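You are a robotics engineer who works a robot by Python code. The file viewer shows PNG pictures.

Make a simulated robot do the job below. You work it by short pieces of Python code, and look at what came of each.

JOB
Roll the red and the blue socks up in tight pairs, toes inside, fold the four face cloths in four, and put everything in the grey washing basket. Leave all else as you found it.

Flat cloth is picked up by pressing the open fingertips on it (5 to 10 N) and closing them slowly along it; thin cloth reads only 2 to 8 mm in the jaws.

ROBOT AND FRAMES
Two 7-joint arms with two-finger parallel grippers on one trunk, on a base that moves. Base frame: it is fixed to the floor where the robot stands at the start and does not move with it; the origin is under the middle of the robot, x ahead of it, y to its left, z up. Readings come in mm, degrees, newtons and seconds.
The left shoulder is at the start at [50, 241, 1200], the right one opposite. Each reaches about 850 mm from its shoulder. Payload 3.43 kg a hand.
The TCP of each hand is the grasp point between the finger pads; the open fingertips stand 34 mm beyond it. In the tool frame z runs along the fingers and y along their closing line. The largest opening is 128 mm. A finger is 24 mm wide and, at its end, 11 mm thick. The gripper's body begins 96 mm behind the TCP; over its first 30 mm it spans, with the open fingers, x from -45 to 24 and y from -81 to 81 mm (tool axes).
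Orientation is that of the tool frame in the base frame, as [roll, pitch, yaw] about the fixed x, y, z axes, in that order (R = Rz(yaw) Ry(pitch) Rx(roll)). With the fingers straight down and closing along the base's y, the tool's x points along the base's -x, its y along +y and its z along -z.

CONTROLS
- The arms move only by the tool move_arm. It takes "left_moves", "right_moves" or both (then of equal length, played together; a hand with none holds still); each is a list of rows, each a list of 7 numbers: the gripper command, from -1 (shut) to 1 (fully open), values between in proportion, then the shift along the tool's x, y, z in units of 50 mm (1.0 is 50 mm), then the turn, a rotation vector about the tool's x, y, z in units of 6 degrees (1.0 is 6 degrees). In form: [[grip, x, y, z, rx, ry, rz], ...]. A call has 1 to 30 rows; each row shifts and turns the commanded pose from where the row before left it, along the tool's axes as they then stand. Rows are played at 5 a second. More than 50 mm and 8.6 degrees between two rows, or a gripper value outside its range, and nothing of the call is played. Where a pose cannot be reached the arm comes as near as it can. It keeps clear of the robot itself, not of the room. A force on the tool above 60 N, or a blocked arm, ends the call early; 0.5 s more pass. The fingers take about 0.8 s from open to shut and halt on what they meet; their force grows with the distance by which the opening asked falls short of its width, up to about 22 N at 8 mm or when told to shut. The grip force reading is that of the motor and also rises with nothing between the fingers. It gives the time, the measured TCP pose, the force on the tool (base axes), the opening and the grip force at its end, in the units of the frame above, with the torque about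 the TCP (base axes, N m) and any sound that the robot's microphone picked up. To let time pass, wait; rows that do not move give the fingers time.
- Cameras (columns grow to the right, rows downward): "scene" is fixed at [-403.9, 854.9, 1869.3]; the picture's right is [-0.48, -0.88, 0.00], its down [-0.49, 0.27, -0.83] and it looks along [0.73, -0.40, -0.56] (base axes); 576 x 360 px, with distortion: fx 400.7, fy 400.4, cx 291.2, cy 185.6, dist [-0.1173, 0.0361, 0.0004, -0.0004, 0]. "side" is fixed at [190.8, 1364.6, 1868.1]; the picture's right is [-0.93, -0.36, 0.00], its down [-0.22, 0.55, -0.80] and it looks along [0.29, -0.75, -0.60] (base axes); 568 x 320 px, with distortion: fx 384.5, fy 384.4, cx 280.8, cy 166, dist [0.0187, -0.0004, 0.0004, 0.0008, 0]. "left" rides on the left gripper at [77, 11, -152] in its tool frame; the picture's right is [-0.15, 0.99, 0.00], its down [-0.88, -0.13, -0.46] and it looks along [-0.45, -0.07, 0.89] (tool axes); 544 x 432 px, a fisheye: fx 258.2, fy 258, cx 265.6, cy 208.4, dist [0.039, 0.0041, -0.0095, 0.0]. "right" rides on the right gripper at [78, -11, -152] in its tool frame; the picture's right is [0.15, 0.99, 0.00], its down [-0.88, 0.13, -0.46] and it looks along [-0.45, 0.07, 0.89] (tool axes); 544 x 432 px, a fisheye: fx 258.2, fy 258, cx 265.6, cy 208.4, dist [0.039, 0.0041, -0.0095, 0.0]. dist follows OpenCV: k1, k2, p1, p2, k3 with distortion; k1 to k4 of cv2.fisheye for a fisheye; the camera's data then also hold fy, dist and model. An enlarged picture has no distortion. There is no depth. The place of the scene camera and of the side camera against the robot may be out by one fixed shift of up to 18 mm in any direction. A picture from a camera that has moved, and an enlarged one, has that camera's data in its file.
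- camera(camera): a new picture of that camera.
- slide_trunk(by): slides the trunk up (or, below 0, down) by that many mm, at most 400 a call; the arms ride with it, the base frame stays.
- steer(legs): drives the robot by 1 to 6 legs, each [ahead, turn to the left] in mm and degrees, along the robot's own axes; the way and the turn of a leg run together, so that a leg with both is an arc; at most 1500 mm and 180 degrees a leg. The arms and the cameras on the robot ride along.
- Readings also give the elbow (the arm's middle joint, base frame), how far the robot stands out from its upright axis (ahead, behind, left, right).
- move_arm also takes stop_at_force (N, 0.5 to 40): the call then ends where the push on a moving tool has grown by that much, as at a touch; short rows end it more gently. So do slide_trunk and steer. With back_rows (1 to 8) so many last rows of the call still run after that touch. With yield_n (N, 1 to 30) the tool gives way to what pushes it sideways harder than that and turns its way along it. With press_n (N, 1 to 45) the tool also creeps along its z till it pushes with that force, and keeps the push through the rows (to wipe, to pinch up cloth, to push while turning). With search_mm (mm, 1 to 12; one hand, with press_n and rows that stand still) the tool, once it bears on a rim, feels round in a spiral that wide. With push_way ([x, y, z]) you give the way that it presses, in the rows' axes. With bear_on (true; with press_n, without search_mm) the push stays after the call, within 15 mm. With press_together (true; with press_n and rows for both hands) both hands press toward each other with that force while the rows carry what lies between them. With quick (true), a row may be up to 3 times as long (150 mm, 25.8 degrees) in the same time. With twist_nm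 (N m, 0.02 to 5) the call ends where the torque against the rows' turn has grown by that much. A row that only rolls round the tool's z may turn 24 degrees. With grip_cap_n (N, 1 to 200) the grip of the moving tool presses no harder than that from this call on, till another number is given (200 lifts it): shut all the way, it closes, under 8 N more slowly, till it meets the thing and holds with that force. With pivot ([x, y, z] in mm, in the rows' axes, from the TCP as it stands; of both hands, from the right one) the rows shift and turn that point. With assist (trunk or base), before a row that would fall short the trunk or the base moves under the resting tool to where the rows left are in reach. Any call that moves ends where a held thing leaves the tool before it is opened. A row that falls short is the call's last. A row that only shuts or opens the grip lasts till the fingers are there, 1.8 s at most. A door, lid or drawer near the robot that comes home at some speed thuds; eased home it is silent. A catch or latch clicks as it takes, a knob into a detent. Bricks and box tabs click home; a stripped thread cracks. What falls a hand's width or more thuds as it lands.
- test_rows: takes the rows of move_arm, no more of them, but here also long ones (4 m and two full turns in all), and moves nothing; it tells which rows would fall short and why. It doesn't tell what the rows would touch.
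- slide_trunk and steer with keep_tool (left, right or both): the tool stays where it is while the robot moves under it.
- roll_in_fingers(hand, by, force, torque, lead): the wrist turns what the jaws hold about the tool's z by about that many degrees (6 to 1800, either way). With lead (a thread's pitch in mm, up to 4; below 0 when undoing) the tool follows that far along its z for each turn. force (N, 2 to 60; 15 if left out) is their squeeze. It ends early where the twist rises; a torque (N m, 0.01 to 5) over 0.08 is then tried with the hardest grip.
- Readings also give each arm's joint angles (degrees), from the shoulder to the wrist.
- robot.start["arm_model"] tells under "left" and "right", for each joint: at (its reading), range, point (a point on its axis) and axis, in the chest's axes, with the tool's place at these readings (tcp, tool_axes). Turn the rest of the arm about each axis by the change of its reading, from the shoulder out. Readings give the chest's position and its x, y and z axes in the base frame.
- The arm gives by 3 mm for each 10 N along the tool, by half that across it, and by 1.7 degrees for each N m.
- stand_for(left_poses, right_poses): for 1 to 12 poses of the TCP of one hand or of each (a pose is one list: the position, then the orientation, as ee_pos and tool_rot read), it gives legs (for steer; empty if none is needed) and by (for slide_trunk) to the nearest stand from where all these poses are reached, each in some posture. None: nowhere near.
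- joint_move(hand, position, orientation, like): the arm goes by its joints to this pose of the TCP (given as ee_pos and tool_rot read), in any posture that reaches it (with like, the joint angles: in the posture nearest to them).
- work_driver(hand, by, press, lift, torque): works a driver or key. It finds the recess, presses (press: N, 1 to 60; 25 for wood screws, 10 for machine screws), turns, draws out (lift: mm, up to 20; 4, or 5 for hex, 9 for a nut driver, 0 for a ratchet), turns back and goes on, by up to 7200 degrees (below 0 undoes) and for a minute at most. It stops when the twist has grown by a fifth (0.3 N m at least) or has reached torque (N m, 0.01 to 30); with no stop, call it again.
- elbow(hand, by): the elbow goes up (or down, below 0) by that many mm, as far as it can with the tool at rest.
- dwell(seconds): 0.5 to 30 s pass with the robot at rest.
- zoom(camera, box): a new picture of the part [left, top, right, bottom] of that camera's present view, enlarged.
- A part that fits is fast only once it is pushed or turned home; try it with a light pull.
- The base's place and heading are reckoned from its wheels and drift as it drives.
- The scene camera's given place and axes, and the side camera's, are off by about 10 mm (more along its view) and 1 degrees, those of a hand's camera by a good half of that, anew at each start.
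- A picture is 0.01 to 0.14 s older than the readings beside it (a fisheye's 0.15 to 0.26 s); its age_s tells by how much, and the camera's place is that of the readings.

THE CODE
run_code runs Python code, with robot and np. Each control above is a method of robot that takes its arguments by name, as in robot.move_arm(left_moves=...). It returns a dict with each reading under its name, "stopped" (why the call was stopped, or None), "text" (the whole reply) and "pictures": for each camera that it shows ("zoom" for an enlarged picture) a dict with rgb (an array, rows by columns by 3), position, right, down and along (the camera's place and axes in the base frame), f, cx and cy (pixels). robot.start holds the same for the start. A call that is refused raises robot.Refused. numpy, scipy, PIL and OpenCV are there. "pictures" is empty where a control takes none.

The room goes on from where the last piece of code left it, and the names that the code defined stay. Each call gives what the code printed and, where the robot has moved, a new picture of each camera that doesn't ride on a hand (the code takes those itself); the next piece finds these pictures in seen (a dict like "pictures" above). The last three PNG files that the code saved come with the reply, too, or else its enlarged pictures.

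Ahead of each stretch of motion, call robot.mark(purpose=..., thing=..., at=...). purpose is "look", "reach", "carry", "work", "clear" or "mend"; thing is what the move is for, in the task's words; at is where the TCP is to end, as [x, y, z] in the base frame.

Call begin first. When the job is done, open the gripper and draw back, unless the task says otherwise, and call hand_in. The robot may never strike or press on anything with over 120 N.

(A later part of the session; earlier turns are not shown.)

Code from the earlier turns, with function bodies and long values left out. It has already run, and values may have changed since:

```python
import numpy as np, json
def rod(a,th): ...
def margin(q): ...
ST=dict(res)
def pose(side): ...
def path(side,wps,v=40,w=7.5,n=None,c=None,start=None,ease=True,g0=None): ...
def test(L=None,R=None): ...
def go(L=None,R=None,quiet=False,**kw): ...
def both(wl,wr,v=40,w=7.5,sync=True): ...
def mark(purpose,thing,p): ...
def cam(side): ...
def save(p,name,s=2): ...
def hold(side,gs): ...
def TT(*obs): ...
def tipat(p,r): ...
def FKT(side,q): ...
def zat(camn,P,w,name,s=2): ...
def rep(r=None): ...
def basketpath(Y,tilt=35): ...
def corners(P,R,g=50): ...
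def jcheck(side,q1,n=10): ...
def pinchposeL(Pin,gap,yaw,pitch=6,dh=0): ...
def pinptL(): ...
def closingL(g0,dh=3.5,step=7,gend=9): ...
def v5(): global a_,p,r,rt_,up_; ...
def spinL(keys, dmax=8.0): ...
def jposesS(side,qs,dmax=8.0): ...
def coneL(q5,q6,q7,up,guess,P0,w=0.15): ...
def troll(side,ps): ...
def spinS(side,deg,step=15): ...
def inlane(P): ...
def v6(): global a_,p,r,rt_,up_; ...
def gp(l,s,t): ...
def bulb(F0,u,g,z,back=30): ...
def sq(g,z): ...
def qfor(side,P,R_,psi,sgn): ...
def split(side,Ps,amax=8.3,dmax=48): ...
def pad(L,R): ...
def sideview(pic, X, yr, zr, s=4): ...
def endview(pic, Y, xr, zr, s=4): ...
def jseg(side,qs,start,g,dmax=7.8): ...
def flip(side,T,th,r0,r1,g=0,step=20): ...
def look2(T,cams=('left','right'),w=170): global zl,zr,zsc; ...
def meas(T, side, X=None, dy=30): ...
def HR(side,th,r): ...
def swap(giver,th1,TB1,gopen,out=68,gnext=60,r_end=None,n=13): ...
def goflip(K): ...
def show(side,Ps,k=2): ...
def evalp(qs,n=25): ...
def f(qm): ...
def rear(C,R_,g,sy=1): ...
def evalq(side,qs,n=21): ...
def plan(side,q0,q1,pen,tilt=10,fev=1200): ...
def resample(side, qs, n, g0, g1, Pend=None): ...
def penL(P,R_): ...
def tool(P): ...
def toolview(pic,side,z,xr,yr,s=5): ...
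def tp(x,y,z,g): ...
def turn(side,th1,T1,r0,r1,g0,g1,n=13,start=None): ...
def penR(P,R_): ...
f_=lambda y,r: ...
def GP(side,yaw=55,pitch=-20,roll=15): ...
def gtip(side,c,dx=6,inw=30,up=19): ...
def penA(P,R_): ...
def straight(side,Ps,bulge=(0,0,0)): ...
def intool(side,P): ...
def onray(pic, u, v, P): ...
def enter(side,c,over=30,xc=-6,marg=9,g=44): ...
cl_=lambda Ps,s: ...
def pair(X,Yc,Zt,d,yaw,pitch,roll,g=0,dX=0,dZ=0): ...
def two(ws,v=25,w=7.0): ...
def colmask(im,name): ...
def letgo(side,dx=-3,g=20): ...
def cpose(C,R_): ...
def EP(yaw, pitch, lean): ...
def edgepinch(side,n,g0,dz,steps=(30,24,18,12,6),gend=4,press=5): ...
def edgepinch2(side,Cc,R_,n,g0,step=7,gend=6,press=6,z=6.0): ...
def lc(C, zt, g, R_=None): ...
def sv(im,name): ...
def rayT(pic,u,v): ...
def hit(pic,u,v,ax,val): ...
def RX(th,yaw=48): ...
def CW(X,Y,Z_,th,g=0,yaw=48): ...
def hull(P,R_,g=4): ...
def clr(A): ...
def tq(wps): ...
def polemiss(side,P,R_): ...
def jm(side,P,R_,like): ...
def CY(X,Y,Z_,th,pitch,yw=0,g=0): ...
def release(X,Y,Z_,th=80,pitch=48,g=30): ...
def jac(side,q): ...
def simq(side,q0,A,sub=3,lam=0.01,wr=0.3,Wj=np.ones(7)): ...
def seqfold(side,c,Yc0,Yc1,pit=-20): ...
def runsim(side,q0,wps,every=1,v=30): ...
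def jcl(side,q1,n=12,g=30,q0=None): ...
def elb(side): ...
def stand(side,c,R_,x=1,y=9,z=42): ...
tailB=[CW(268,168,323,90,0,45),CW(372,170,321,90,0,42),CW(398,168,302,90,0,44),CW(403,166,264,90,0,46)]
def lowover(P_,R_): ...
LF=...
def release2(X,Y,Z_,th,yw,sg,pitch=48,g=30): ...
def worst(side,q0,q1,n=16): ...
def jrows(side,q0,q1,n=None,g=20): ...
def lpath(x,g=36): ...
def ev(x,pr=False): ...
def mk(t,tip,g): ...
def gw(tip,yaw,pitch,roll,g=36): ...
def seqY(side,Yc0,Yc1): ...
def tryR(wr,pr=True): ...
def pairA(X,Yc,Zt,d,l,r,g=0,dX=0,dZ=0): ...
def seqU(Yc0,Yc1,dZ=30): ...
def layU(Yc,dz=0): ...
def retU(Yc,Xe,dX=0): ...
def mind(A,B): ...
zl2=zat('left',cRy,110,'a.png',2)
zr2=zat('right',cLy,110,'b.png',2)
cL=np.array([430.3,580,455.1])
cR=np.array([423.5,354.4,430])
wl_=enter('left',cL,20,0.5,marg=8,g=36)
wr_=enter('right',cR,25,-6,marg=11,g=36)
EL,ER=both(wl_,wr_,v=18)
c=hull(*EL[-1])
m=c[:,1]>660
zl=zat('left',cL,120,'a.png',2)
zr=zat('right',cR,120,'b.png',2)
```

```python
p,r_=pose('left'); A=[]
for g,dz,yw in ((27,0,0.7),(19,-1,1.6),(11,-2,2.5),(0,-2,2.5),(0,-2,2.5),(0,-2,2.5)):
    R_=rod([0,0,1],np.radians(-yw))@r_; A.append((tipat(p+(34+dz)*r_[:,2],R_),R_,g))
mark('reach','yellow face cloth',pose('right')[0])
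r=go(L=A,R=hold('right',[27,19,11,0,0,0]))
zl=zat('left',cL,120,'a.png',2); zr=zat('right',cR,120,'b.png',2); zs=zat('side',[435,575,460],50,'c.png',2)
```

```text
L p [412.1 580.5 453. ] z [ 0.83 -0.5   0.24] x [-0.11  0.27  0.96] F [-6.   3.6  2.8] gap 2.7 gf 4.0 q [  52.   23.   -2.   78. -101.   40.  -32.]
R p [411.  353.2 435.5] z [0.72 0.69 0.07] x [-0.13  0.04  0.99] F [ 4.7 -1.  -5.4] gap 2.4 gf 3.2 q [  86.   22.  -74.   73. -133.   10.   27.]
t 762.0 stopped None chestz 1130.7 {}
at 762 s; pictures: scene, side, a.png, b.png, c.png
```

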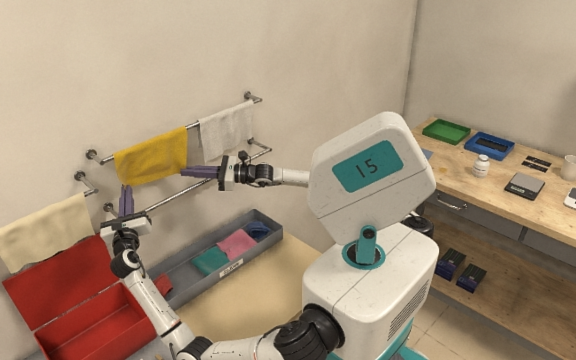

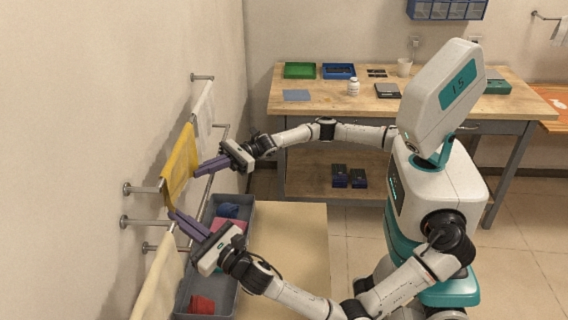

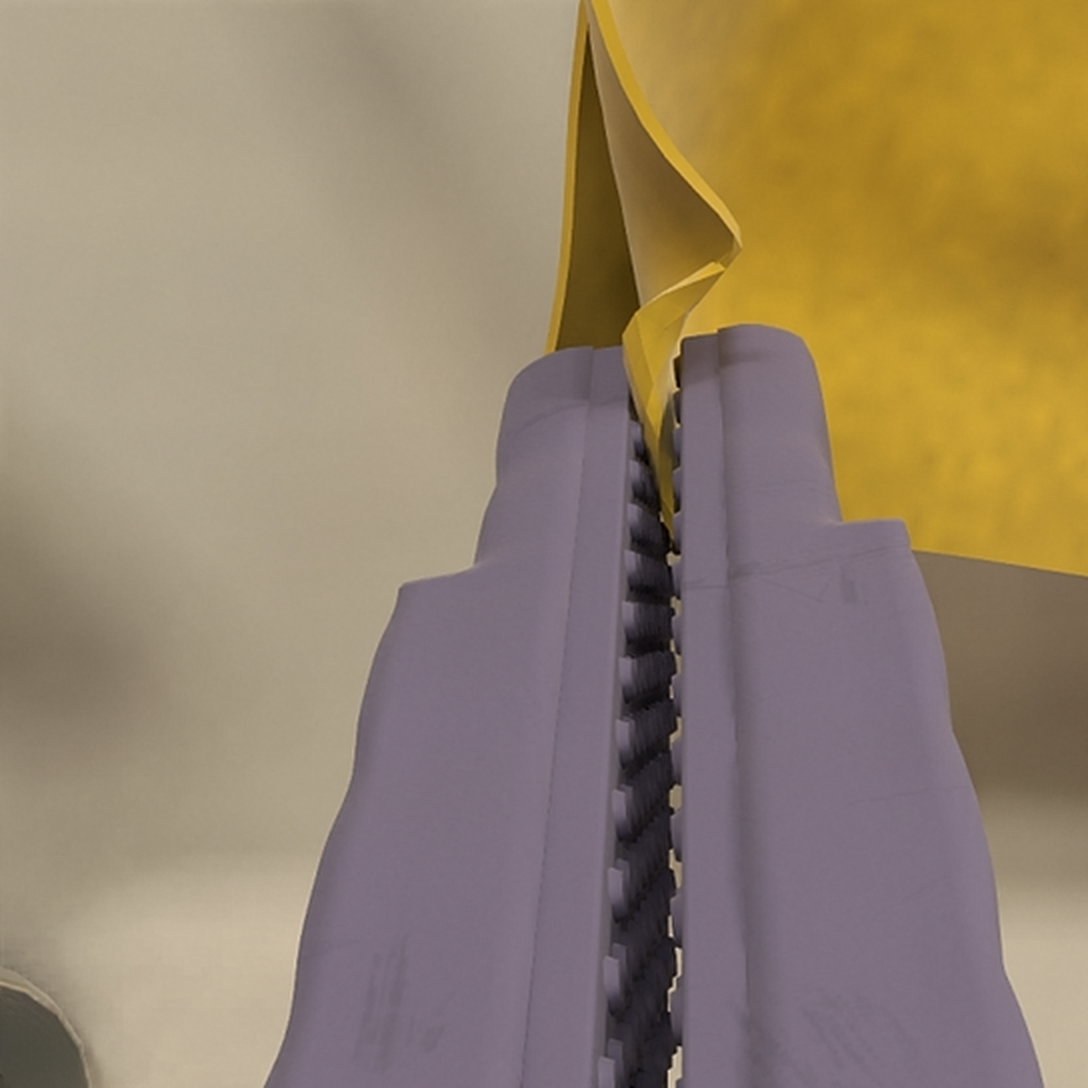

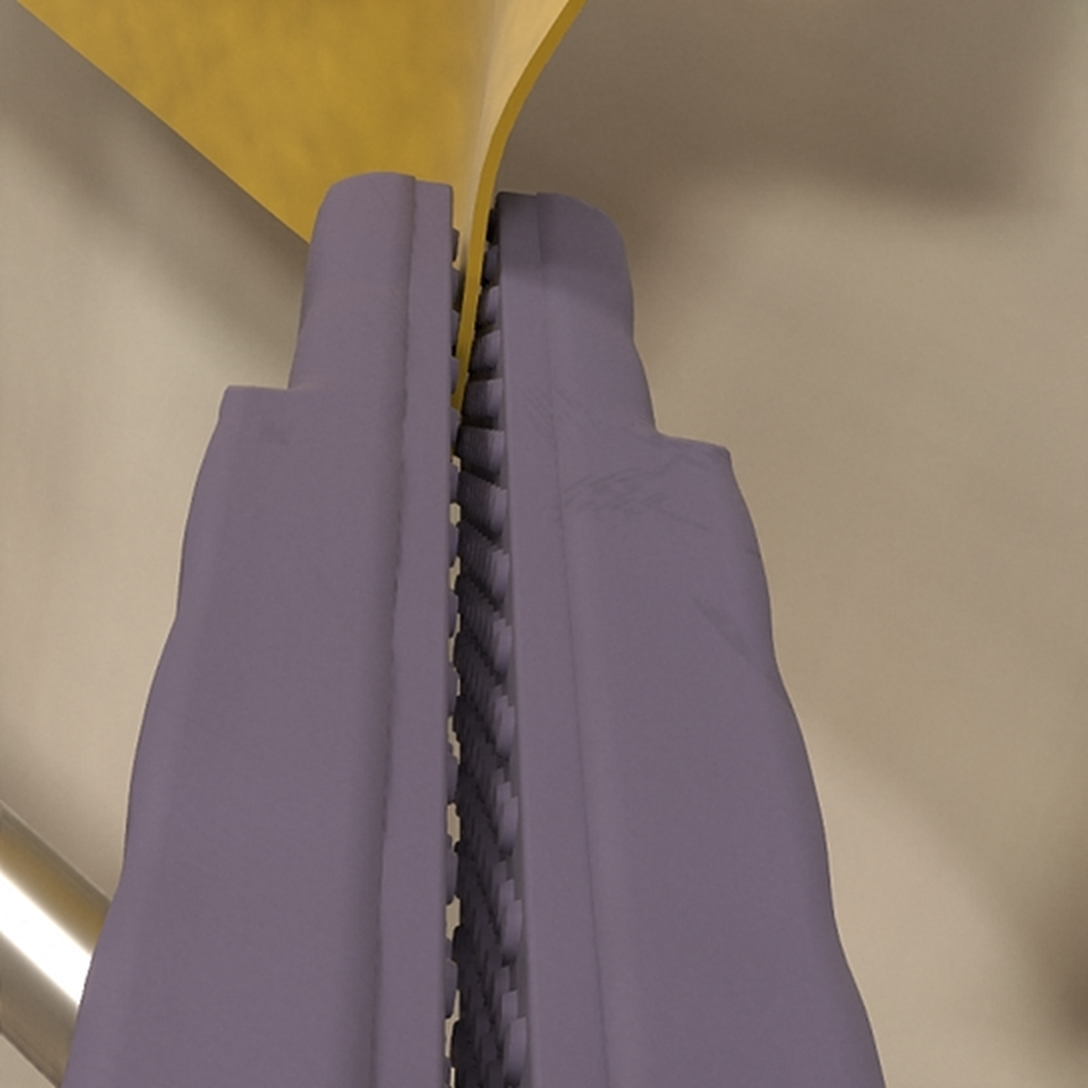

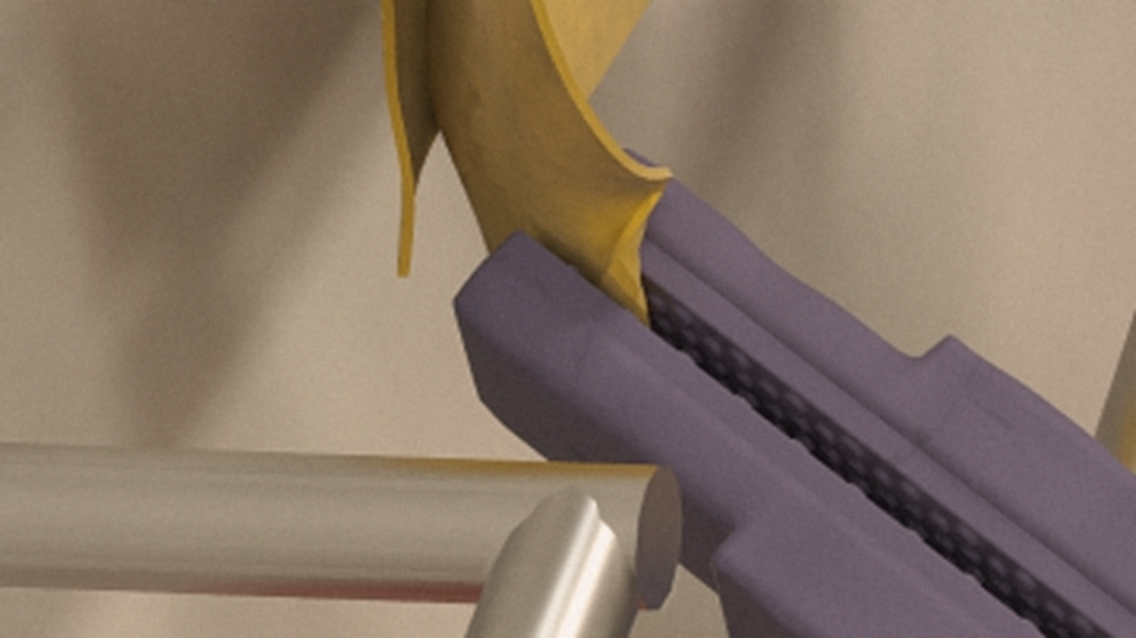

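```python
def seqY(Yc0,Yc1,dZ=24,dd=8):
    return [pairA(392,Yc0,455,178+dd,(36,-10,16),(46,-3,2),dZ=dZ*.8),pairA(330,Yc0-4,470,180+dd,(50,0,45),(54,0,38),dZ=dZ*.4),pairA(255,Yc0-22,468,181+dd,(63,13,88),(63,5,84)),pairA(192,Yc0-70,432,182+dd,(72,24,118),(69,9,114)),
            pairA(162,230,360,183+dd,(72,26,120),(72,11,120)),pairA(142,Yc1,312,185+dd,(72,27,120),(73,13,120))]
CL,CR=two(seqY(468,91),v=24)
print(len(CL),clr(CL)[0],clr(CR)[0]); print(mind(CL,CR))
QL=simq('left',ST['left_joint angles'],CL); QR=simq('right',ST['right_joint angles'],CR)
print(QL[::4].round(),QL[-1].round()); print(QR[::4].round(),QR[-1].round())
print([round(margin(q)) for q in QL]); print([round(margin(q)) for q in QR])
test(L=CL,R=CR)
for a in CL[:10]:
    c=hull(a[0],a[1],4); m=c[:,1]>680; print(c[m][np.argmax(c[m][:,0])].round(),end=' ')
```

```text
34 [22, 43, 57, 62, 68, 74, 81, 89, 97, 102, 108, 114, 122, 131, 142, 154, 167, 177, 177, 176, 176, 176, 176, 176, 176, 177, 178, 181, 183, 186, 189, 192, 195, 197] [25, 31, 41, 47, 54, 63, 72, 81, 90, 99, 105, 112, 121, 130, 140, 147, 157, 170, 169, 170, 171, 171, 172, 173, 174, 176, 179, 183, 186, 190, 194, 198, 201, 203]
[163, 163, 163, 163, 163, 164, 165, 166, 168, 168, 169, 170, 171, 172, 174, 175, 176, 176, 177, 177, 178, 178, 178, 178, 178, 178, 178, 178, 178, 178, 178, 179, 179, 179]
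[[  51.   24.   -2.   81. -101.   42.  -28.]
 [  52.   32.   -0.   89.  -95.   58.   -2.]
 [  57.   37.   -1.   86.  -87.   72.   20.]
 [  62.   40.   -4.   85.  -81.   83.   47.]
 [  64.   43.   -8.   90.  -76.   90.   76.]
 [  61.   42.  -12.  100.  -75.   89.   97.]
 [  58.   36.  -20.  111.  -85.   81.  107.]
 [  58.   28.  -31.  116.  -98.   75.  117.]
 [  59.   17.  -42.  115. -113.   71.  124.]] [  59.   16.  -43.  115. -115.   71.  125.]
[[  85.   23.  -72.   76. -133.   12.   29.]
 [  82.   29.  -65.   90. -121.   22.   41.]
 [  81.   33.  -60.   96. -106.   27.   54.]
 [  80.   37.  -55.  101.  -95.   34.   73.]
 [  77.   44.  -51.  109.  -84.   38.   94.]
 [  67.   57.  -44.  115.  -66.   41.   93.]
 [  50.   69.  -32.  112.  -45.   49.   72.]
 [  34.   81.  -23.  104.  -26.   59.   52.]
 [  25.   89.  -24.   91.  -15.   72.   35.]] [ 24.  89. -24.  89. -14.  74.  34.]
[47, 50, 52, 54, 55, 53, 49, 46, 43, 40, 38, 35, 32, 30, 28, 26, 25, 24, 23, 24, 26, 28, 30, 32, 33, 31, 30, 28, 28, 27, 27, 28, 29, 29]
[31, 31, 33, 38, 43, 47, 51, 50, 48, 47, 46, 44, 43, 42, 40, 38, 35, 32, 31, 30, 29, 29, 29, 30, 32, 34, 36, 38, 40, 43, 46, 47, 43, 41]
test 34 rows: every row is in reach
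[366. 689. 396.] [345. 689. 398.] [333. 704. 443.] [325. 705. 443.] [319. 706. 442.] [314. 706. 441.] [309. 706. 439.] [302. 705. 435.] [291. 749. 519.] [289. 749. 513.]
at 762 s; pictures: scene, side
```

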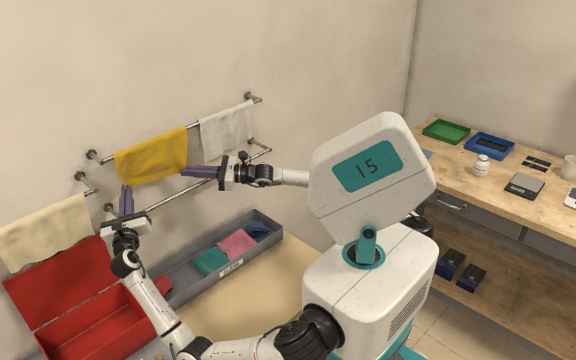

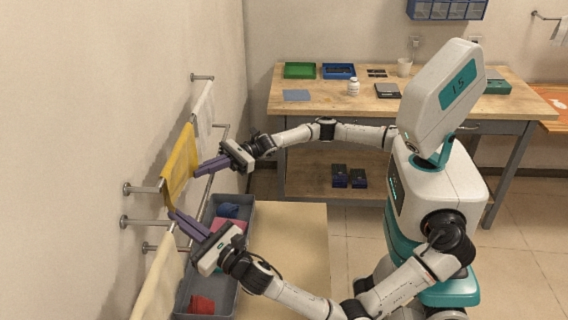

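```python
ws=[b for a,b in seqY(468,91)+layU(91)+retU(86.5,149)]
q=runsim('right',ST['right_joint angles'],ws)
q=runsim('right',q,[lc((172,-36),-30,52),lc((191,-19),7,21)]+LF[1]+tailB)
print(elb('right'))
```

```text
[392. 375. 445.] [  82.   26.  -67.   85. -133.   18.   33.] elb [ 26. -44. 342.] m 31 q2max 26 err 0 0
   [330. 370. 465.] [  82.   32.  -62.   94. -108.   24.   49.] elb [ 12. -74. 346.] m 37 q2max 32 err 0 0
   [255. 352. 468.] [ 79.  39. -54. 103. -89.  36.  82.] elb [  -9. -106.  340.] m 41 q2max 39 err 0 0
   [192. 303. 432.] [ 72.  52. -49. 113. -73.  40.  99.] elb [ -58. -157.  327.] m 31 q2max 52 err 0 0
   [162. 134. 360.] [ 41.  76. -27. 108. -34.  54.  61.] elb [-188. -223.  324.] m 30 q2max 76 err 0 0
   [142.  -6. 312.] [ 25.  89. -24.  89. -14.  74.  34.] elb [-235. -235.  372.] m 39 q2max 89 err 0 0
   [130.  -2. 285.] [ 20.  94. -28.  92.  -9.  71.  26.] elb [-244. -235.  392.] m 44 q2max 94 err 0 0
   [124.  -3. 259.] [ 19.  93. -30.  92. -10.  71.  23.] elb [-242. -235.  387.] m 44 q2max 93 err 0 0
   [165.  -3. 221.] [ 26.  77. -25.  83. -32.  76.  33.] elb [-205. -224.  311.] m 39 q2max 84 err 0 0
   [227.  -3. 169.] [ 43.  61. -32.  68. -52.  82.  33.] elb [-137. -191.  271.] m 33 q2max 71 err 0 0
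   [284.  -3. 119.] [ 55.  49. -39.  49. -64.  85.  25.] elb [ -75. -150.  266.] m 30 q2max 57 err 0 0
   [255.  -4. 105.] [ 49.  53. -38.  57. -63.  84.  20.] elb [ -98. -165.  260.] m 30 q2max 53 err 0 0
   [208.  -6.  80.] [ 40.  59. -36.  66. -61.  82.  12.] elb [-135. -184.  256.] m 32 q2max 59 err 0 0
   [172.  -8.  49.] [ 32.  63. -35.  72. -60.  79.   3.] elb [-162. -195.  255.] m 34 q2max 63 err 0 0
   [149.  -8.  19.] [ 25.  65. -34.  76. -58.  75.  -2.] elb [-181. -200.  254.] m 38 q2max 65 err 0 0
   [181. -44.  -4.] [  1.  46. -13.  55. -23.  71. -33.] elb [-232. -145.  159.] m 44 q2max 65 err 0 0
   [200. -27.  18.] [  1.  47. -13.  61. -23.  65. -30.] elb [-232. -149.  162.] m 47 q2max 47 err 0 0
   [209.  18.  58.] [ -7.  64. -14.  93. -32.  34. -23.] elb [-254. -201.  233.] m 51 q2max 64 err 0 0
   [219.  90. 131.] [  46.   79.  -61.  122. -116.   27.   66.] elb [-195. -225.  330.] m 22 q2max 82 err 2 0
   [225. 150. 223.] [  71.   52.  -59.  127. -126.   85.   72.] elb [ -58. -156.  319.] m 15 q2max 74 err 0 0
   [231. 168. 304.] [  87.   38.  -61.  119. -122.  104.   69.] elb [ -1. -99. 373.] m 11 q2max 47 err 0 0
   [276. 168. 331.] [  90.   35.  -61.  109. -124.  100.   62.] elb [  6. -87. 384.] m 13 q2max 36 err 0 0
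   [380. 170. 330.] [  90.   28.  -65.   88. -131.   87.   51.] elb [ 24. -54. 383.] m 18 q2max 34 err 0 0
   [406. 168. 311.] [  89.   25.  -65.   79. -131.   83.   47.] elb [ 30. -40. 380.] m 30 q2max 27 err 0 0
   [412. 166. 272.] [  86.   25.  -67.   78. -131.   81.   47.] elb [ 30. -40. 364.] m 33 q2max 25 err 0 0
[ 36. -21. 359.]
at 762 s; pictures: none, as the robot has not moved
```

```python
def qsim(side,q0,ws):
    q=np.array(q0,float); P_,R_,_=FKT(side,q); A=path(side,ws,v=24,start=(P_,R_)); Q=simq(side,q,A,sub=1); return Q
def varY(dy,dp,dr,dX=0,dd=8):
    Yc0=468;Yc1=91;dZ=24
    f=lambda r,k:(r[0]+dy*k,r[1]+dp*k,r[2]+dr*k)
    S=[pairA(392,Yc0,455,178+dd,(36,-10,16),(46,-3,2),dZ=dZ*.8),pairA(330,Yc0-4,470,180+dd,(50,0,45),(54,0,38),dZ=dZ*.4),pairA(255,Yc0-22,468,181+dd,(63,13,88),f((63,5,84),.3)),pairA(192+dX,Yc0-70,432,182+dd,(72,24,118),f((69,9,114),.7)),
            pairA(162+dX,230,360,183+dd,(72,26,120),f((72,11,120),1)),pairA(142+dX,Yc1,312,185+dd,(72,27,120),f((73,13,120),1))]
    Yc=Yc1
    L_=[pairA(130+dX,Yc,285,186+dd,(72,27,120),f((73,14,120),1)),pairA(124+dX,Yc,259,187+dd,(72,28,120),f((74,15,120),1)),pairA(165+dX,Yc,221,188+dd,(72,29,118),f((74,19,118),.8)),pairA(227+dX/2,Yc,169,188+dd,(71,31,114),f((74,26,114),.4)),pairA(284,Yc,119,188+dd,(70,33,110),(73,32,110))]
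    return S,L_
for v_ in [(0,0,0),(6,0,0),(-6,0,0),(0,-6,0),(0,6,0),(0,0,-10),(0,0,8),(0,0,0,10),(6,-6,0),(8,-8,0,5)]:
    S,L_=varY(*v_); Q=qsim('right',ST['right_joint angles'],[b for a,b in S+L_]); k=np.argmax(Q[:,1]); print(v_,Q[k].round(),round(min(margin(q) for q in Q)),Q[-1].round())
```

```text
(0, 0, 0) [ 18.  94. -27.  91.  -8.  72.  25.] 29 [ 55.  49. -38.  48. -65.  86.  24.]
(6, 0, 0) [ 29.  83. -27.  84. -20.  82.  33.] 29 [ 56.  50. -41.  48. -62.  85.  24.]
(-6, 0, 0) [ 21. 102. -38.  98.   2.  64.  17.] 24 [ 55.  49. -39.  48. -64.  86.  24.]
(0, -6, 0) [ -3.  84.   3.  88. -14.  75.  32.] 28 [ 54.  48. -36.  48. -66.  87.  24.]
(0, 6, 0) [ 33.  93. -36.  93. -18.  72.  33.] 30 [ 57.  50. -43.  48. -60.  85.  23.]
(0, 0, -10) [ 18.  94. -27.  91.  -8.  72.  15.] 29 [ 55.  49. -39.  48. -64.  86.  24.]
(0, 0, 8) [ 18.  94. -27.  91.  -8.  72.  32.] 29 [ 55.  49. -37.  48. -65.  86.  24.]
(0, 0, 0, 10) [ 19.  89. -23.  89. -14.  73.  30.] 29 [ 55.  49. -38.  48. -64.  86.  24.]
(6, -6, 0) [ 18.  79. -17.  83. -18.  83.  31.] 27 [ 55.  49. -38.  48. -65.  86.  24.]
(8, -8, 0, 5) [ 24.  74. -18.  79. -22.  87.  34.] 25 [ 55.  49. -38.  48. -64.  86.  24.]
at 762 s; pictures: none, as the robot has not moved
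```

```python
S,L_=varY(6,-3,0)
def retY(Yc,Xe,d=196,dX=0):
    return [pairA(255,Yc+3,105,d,(70,34,105),(75,34,105)),pairA(208,Yc+1,80,d,(69,36,98),(78,36,98)),pairA(Xe+23,Yc,49,d,(68,38,92),(80,38,92)),pairA(Xe,Yc,19,d,(68,39,90),(80,39,90),dX=dX)]
al=S+L_+retY(86.5,149)
test(L=[a for a,b in al],R=[b for a,b in al])
Q=qsim('right',ST['right_joint angles'],[b for a,b in al]); print(Q[:,1].max(),min(margin(q) for q in Q))
Q=qsim('left',ST['left_joint angles'],[a for a,b in al]); print(Q[:,1].max(),min(margin(q) for q in Q))
CL,CR=two(S,v=24); print(len(CL)); test(L=CL,R=CR)
```

```text
test 15 rows: every row is in reach
81.79422597369377 27.738980598720985
43.35326654295516 22.558751642193528
34
test 34 rows: every row is in reach
at 762 s; pictures: scene, side
```

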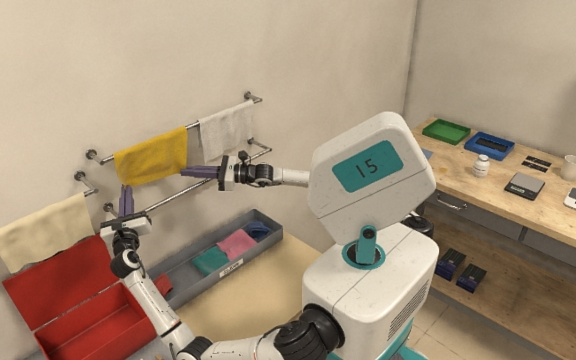

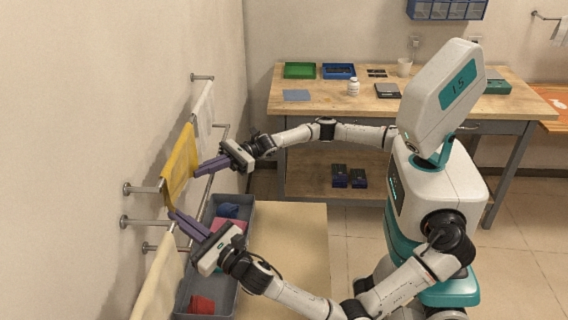

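```python
for v_,w_ in ((26,7.3),(27,7.5),(28,7.7),(29,7.8),(30,8)):
    CL,CR=two(S,v=v_,w=w_)
    if len(CL)<=30: break
print(len(CL),v_,w_)
mark('carry','yellow face cloth',CR[-1][0])
r=go(L=CL,R=CR)
zs=zat('side',[140,91,190],170,'a.png',2); zc=zat('scene',[140,91,190],190,'b.png',2); pr=cam('right'); save(pr,'c.png',2)
```

```text
30 28 7.7
L p [132.  216.3 327.2] z [ 0.27 -0.85 -0.45] x [ 0.76  0.48 -0.44] F [-2.   1.2  1.2] gap 2.7 gf 4.7 q [  58.   16.  -43.  115. -115.   71.  124.]
R p [136.3 -38.2 317. ] z [ 0.19  0.97 -0.17] x [ 0.83 -0.25 -0.49] F [ 5.  -0.2 -4.1] gap 2.4 gf 2.6 q [ 31.  78. -23.  81. -22.  84.  38.]
t 768.4 stopped None chestz 1131.3 {}
at 769 s; pictures: scene, side, a.png, b.png, c.png
```

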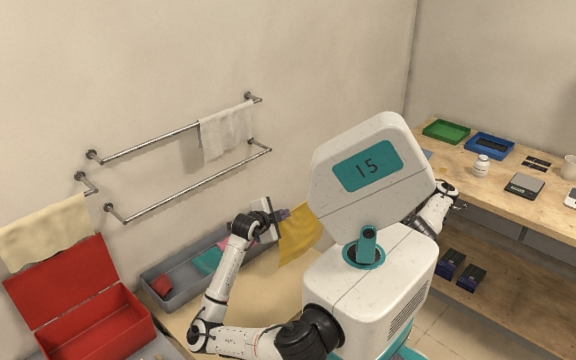

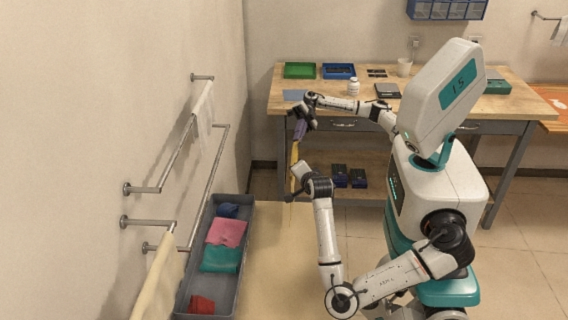

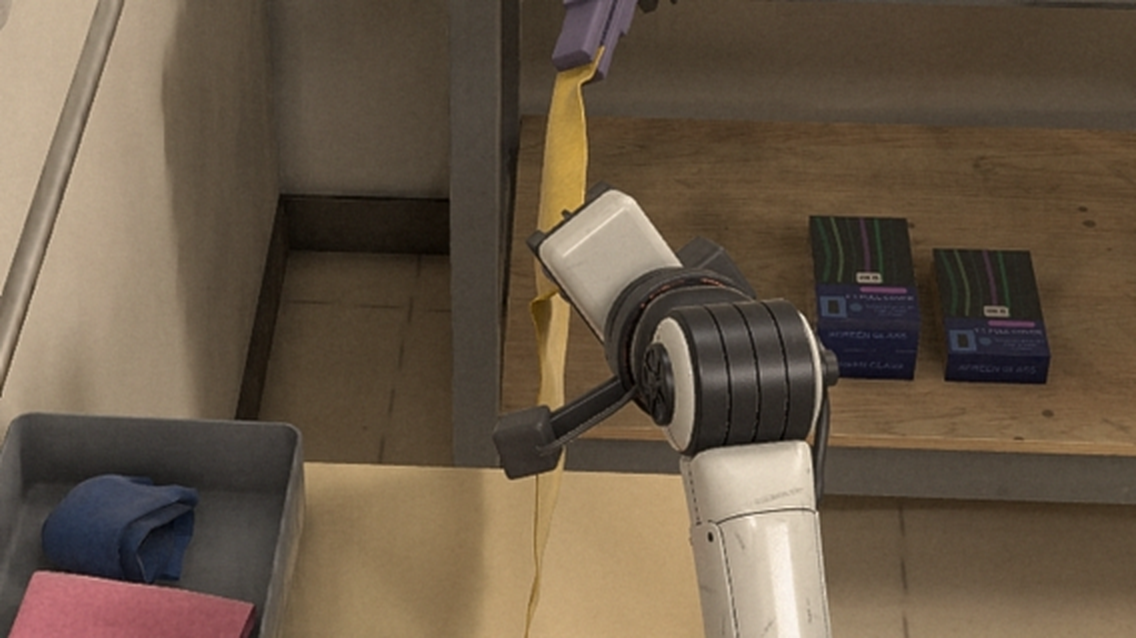

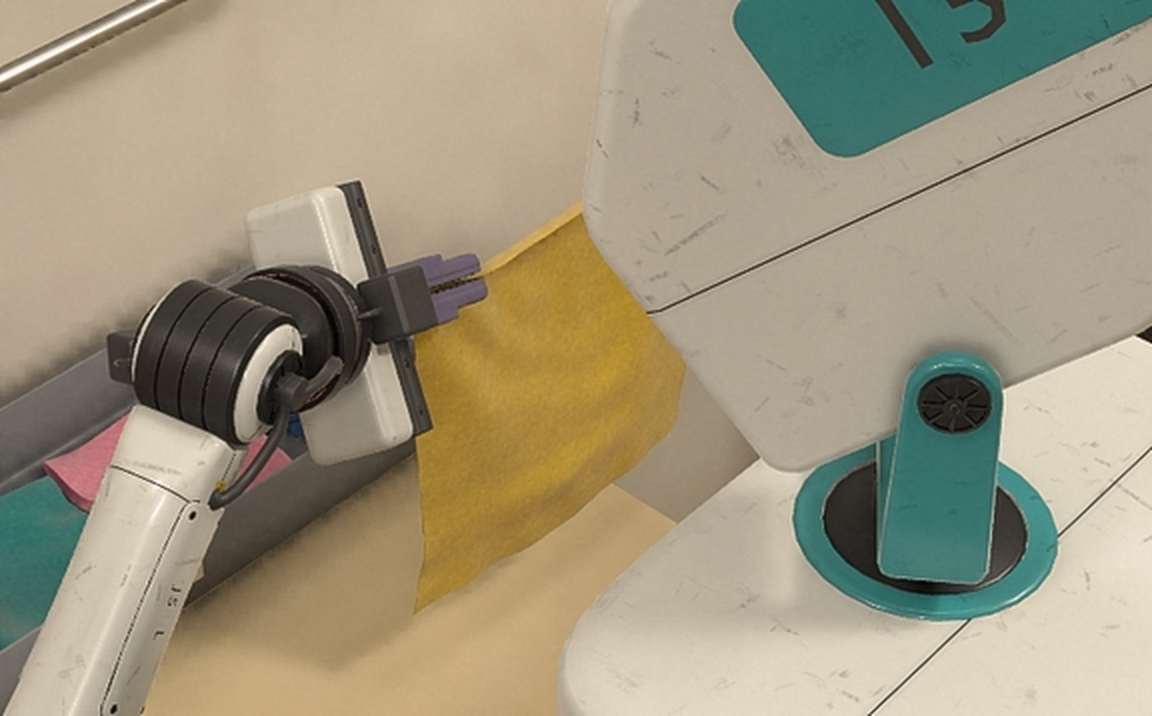

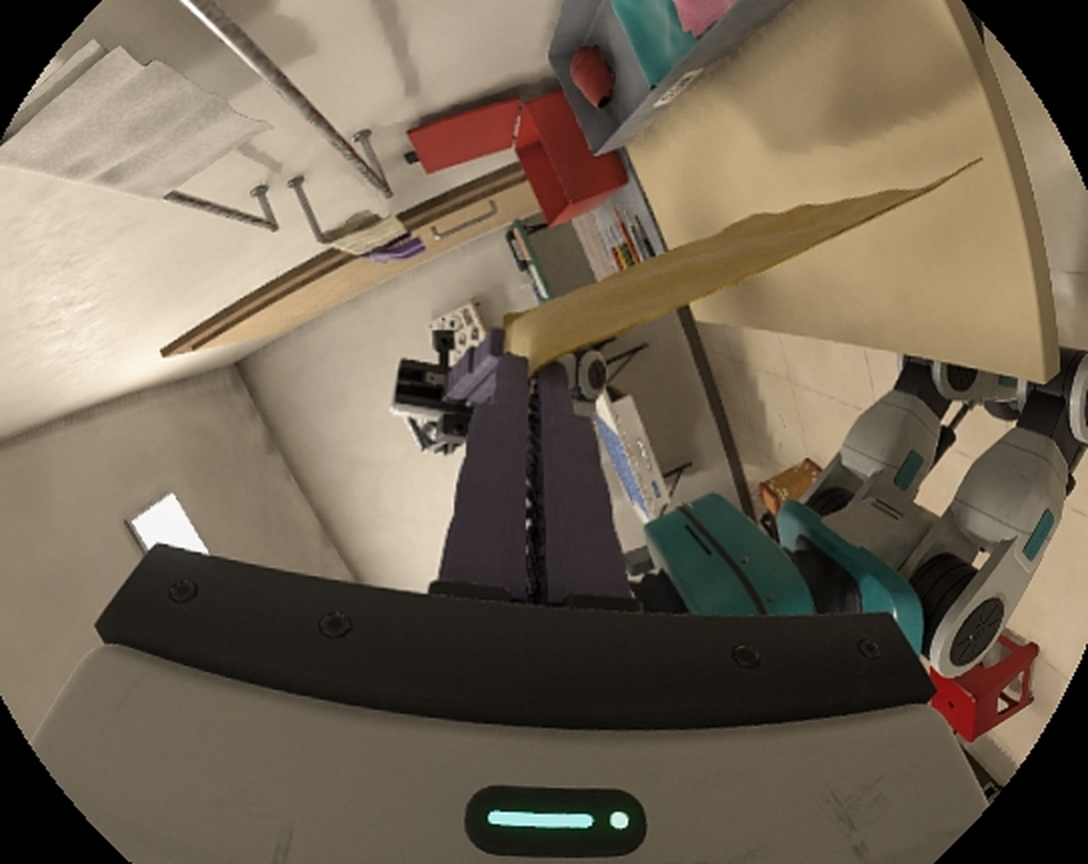

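```python
z1=zat('right',[140,90,62],170,'a.png',2); z2=zat('left',[140,90,62],170,'b.png',2); z3=zat('left',[140,90,300],200,'c.png',2)
```

```text
at 769 s; pictures: a.png, b.png, c.png
```

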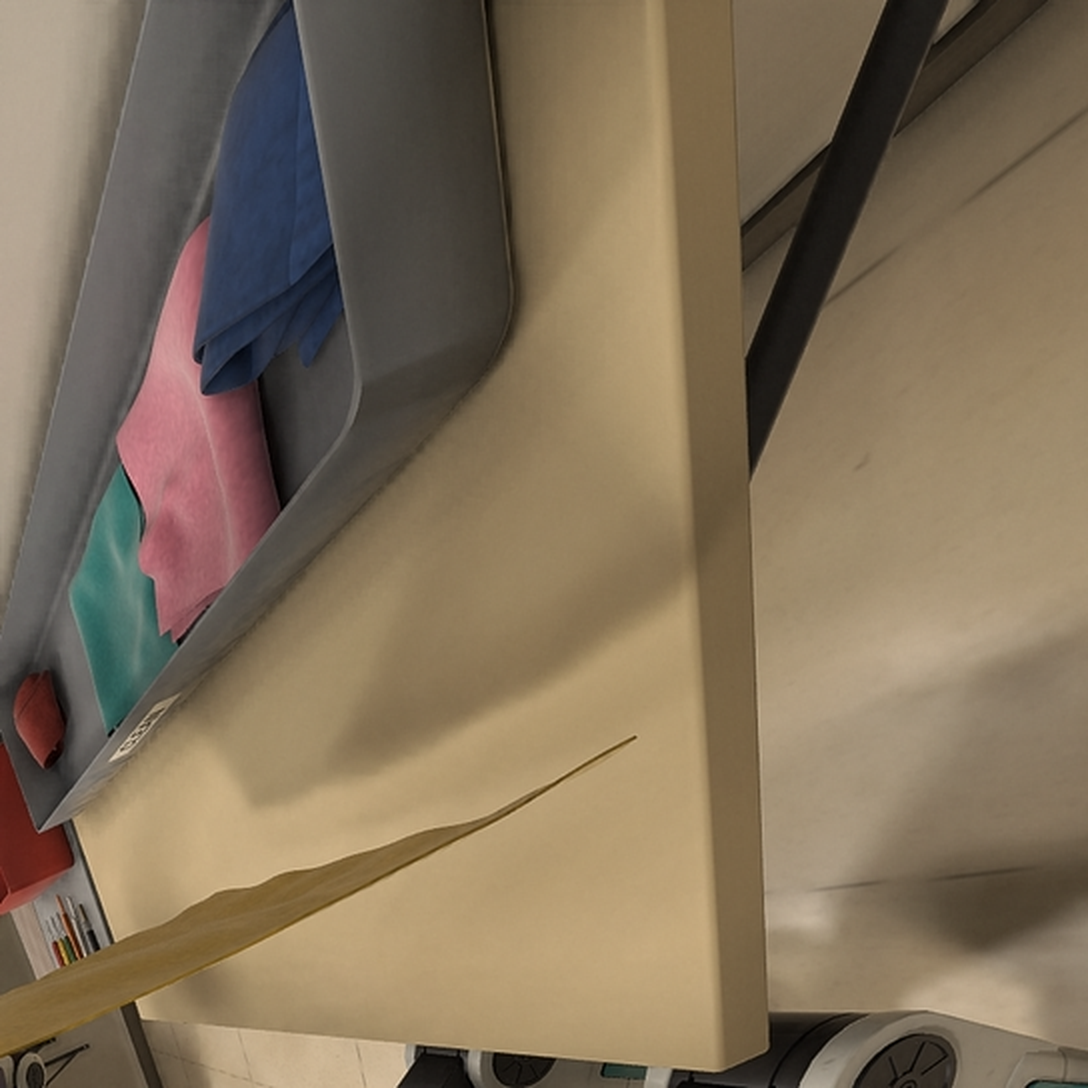

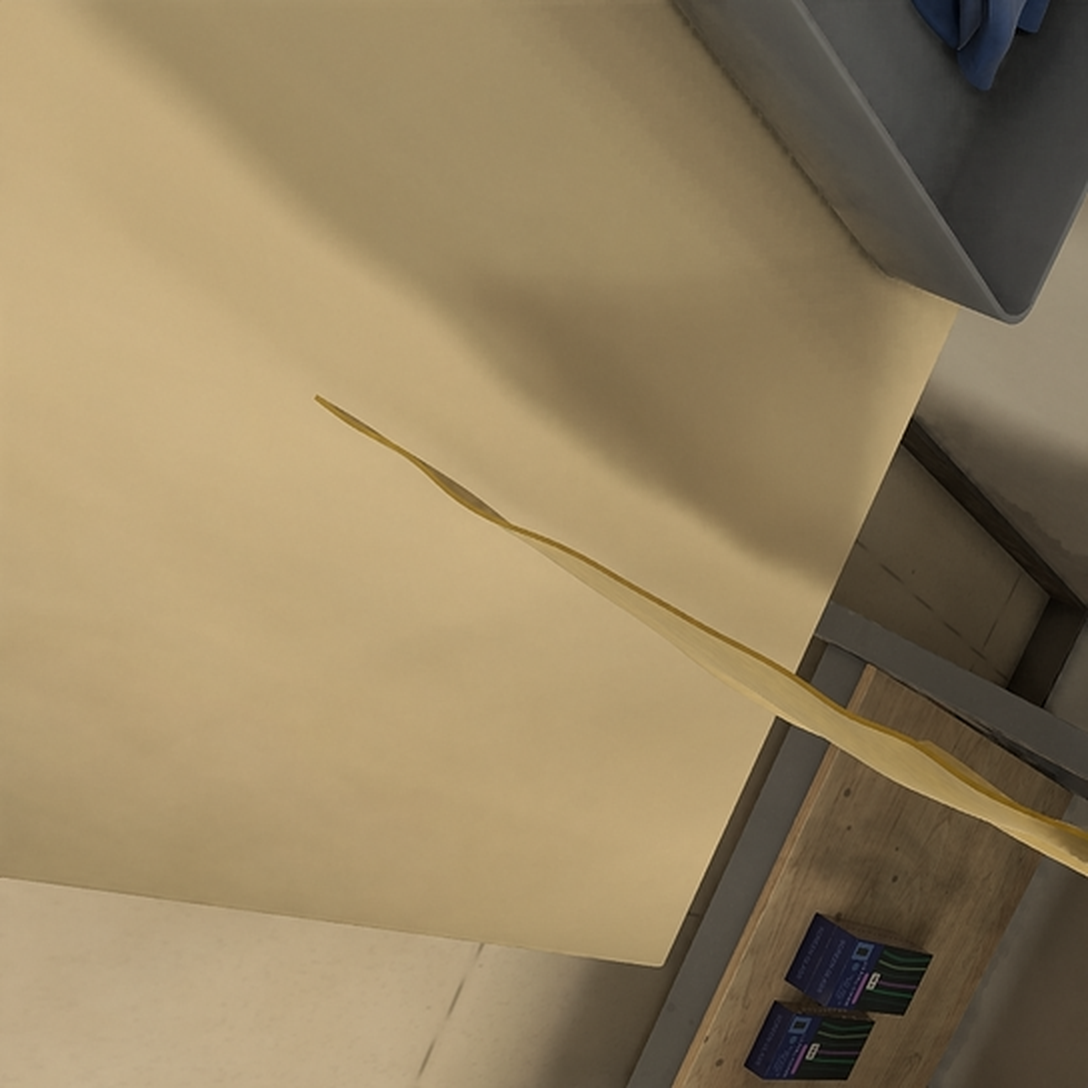

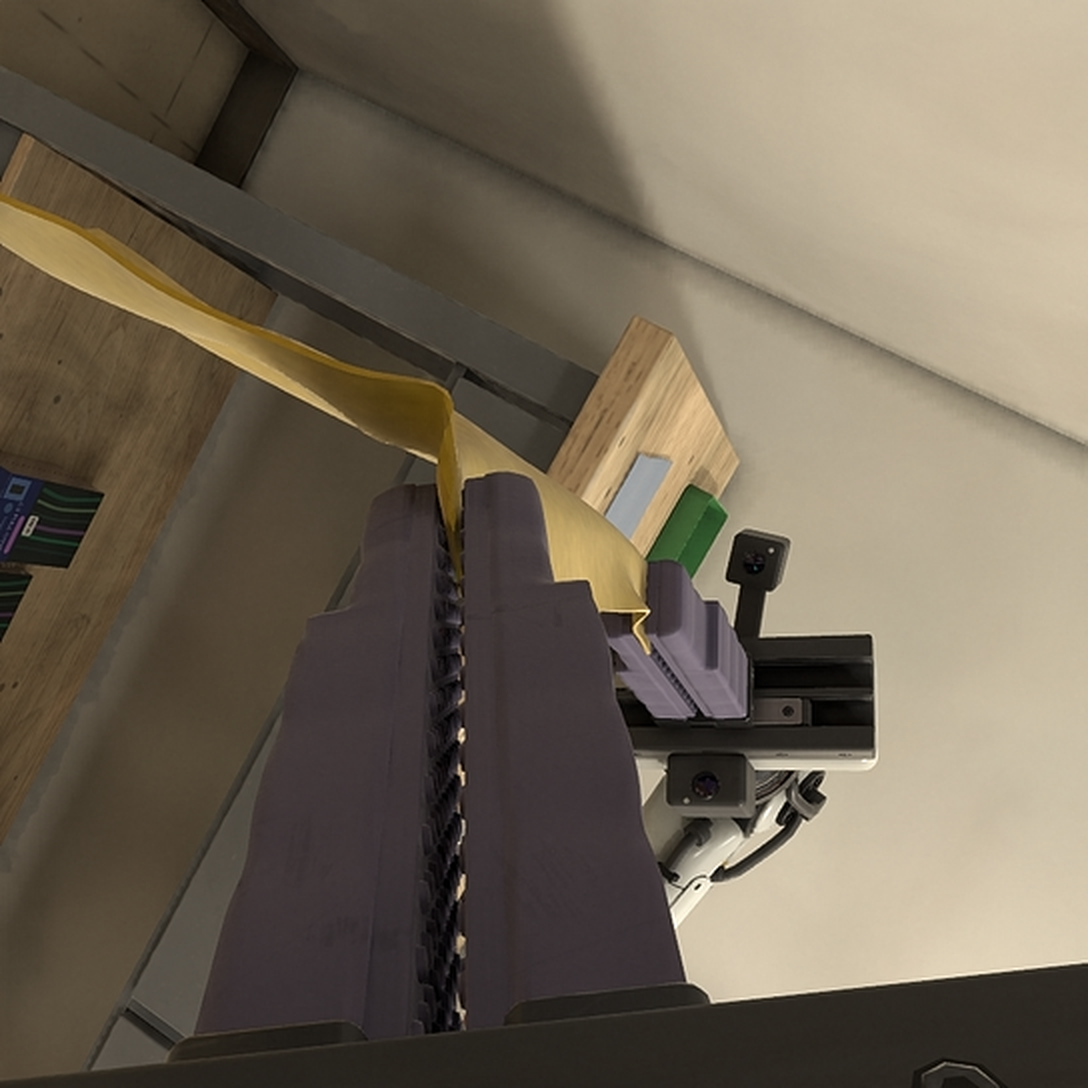

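```python
print(TT((z2,316,397),(zc,415,613)),TT((z1,636,737),(zc,676,428)))
print(hit(zc,415,613,0,147),hit(zc,676,428,0,147), hit(zc,487,262,0,142),'L tip',pose('left')[0]+34*pose('left')[1][:,2])
z4=zat('scene',[140,130,290],50,'a.png',2)
```

```text
(array([160.2, 215. ,  55.3]), [2.7, 2.7]) (array([157. , -18.7,  54.3]), [4.7, 4.7])
[147.  229.8  73.2] [147.  -13.5  61.5] [142.  166.3 305.8] L tip [141.28 187.4  311.84]
at 769 s; pictures: a.png
```

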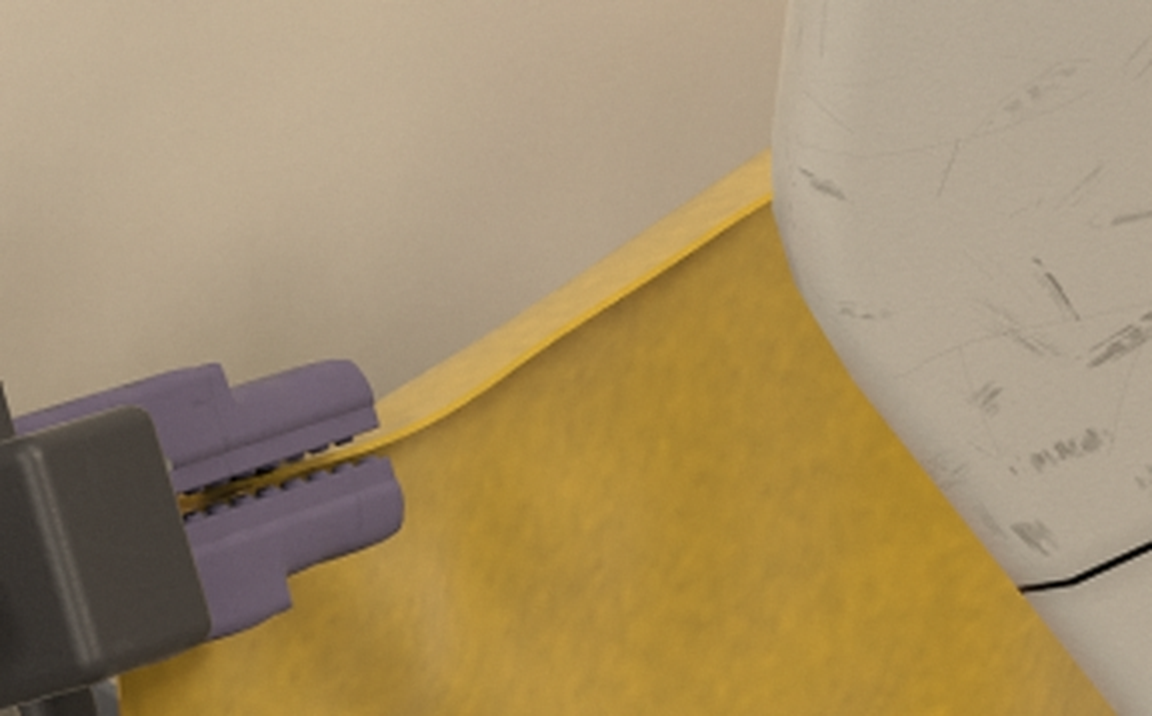

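```python
def layY(Yc,d,dz=0):
    return [pairA(130,Yc+2,285+dz,d,(72,27,120),(80,11,120)),pairA(124,Yc,259+dz,d,(72,28,120),(80,12,120)),pairA(165,Yc,221+dz,d,(72,29,118),(79,17,118)),pairA(227,Yc,169+dz,d,(71,31,114),(76,25,114)),pairA(284,Yc,119+dz,d,(70,33,110),(73,32,110))]
L_=layY(85,193,5)
Q=qsim('right',ST['right_joint angles'],[b for a,b in L_]); print(Q[:,1].max(),min(margin(q) for q in Q))
AL,AR=two(L_,v=19); t=test(L=AL,R=AR); print(clr(AL)[1],clr(AR)[1])
if 'every row' in t and Q[:,1].max()<86:
    mark('work','yellow face cloth',AR[-1][0]); r=go(L=AL,R=AR)
    z1=zat('right',[135,60,5],220,'a.png',2); z2=zat('left',[135,130,5],220,'b.png',2); zs=zat('side',[200,91,30],140,'c.png',2)
```

```text
81.14613000402468 27.873633963631207
test 15 rows: every row is in reach
[286, 278, 268, 255, 235, 214, 195, 176, 157, 138, 119, 100, 82, 63, 54] [240, 233, 224, 214, 199, 183, 170, 158, 146, 135, 118, 99, 81, 62, 53]
L p [273.3 208.7 142.2] z [ 0.29 -0.79 -0.54] x [ 0.82  0.5  -0.29] F [-4.2 -0.3  1.3] gap 2.7 gf 4.3 q [  53.   10.  -51.   76. -110.   54.   81.]
R p [274.8 -38.  141.6] z [ 0.25  0.81 -0.53] x [ 0.85 -0.45 -0.29] F [ 3.  -0.1 -2.9] gap 2.4 gf 2.8 q [ 56.  50. -40.  47. -63.  86.  24.]
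t 772.9 stopped None chestz 1131.3 {}
at 773 s; pictures: scene, side, a.png, b.png, c.png
```

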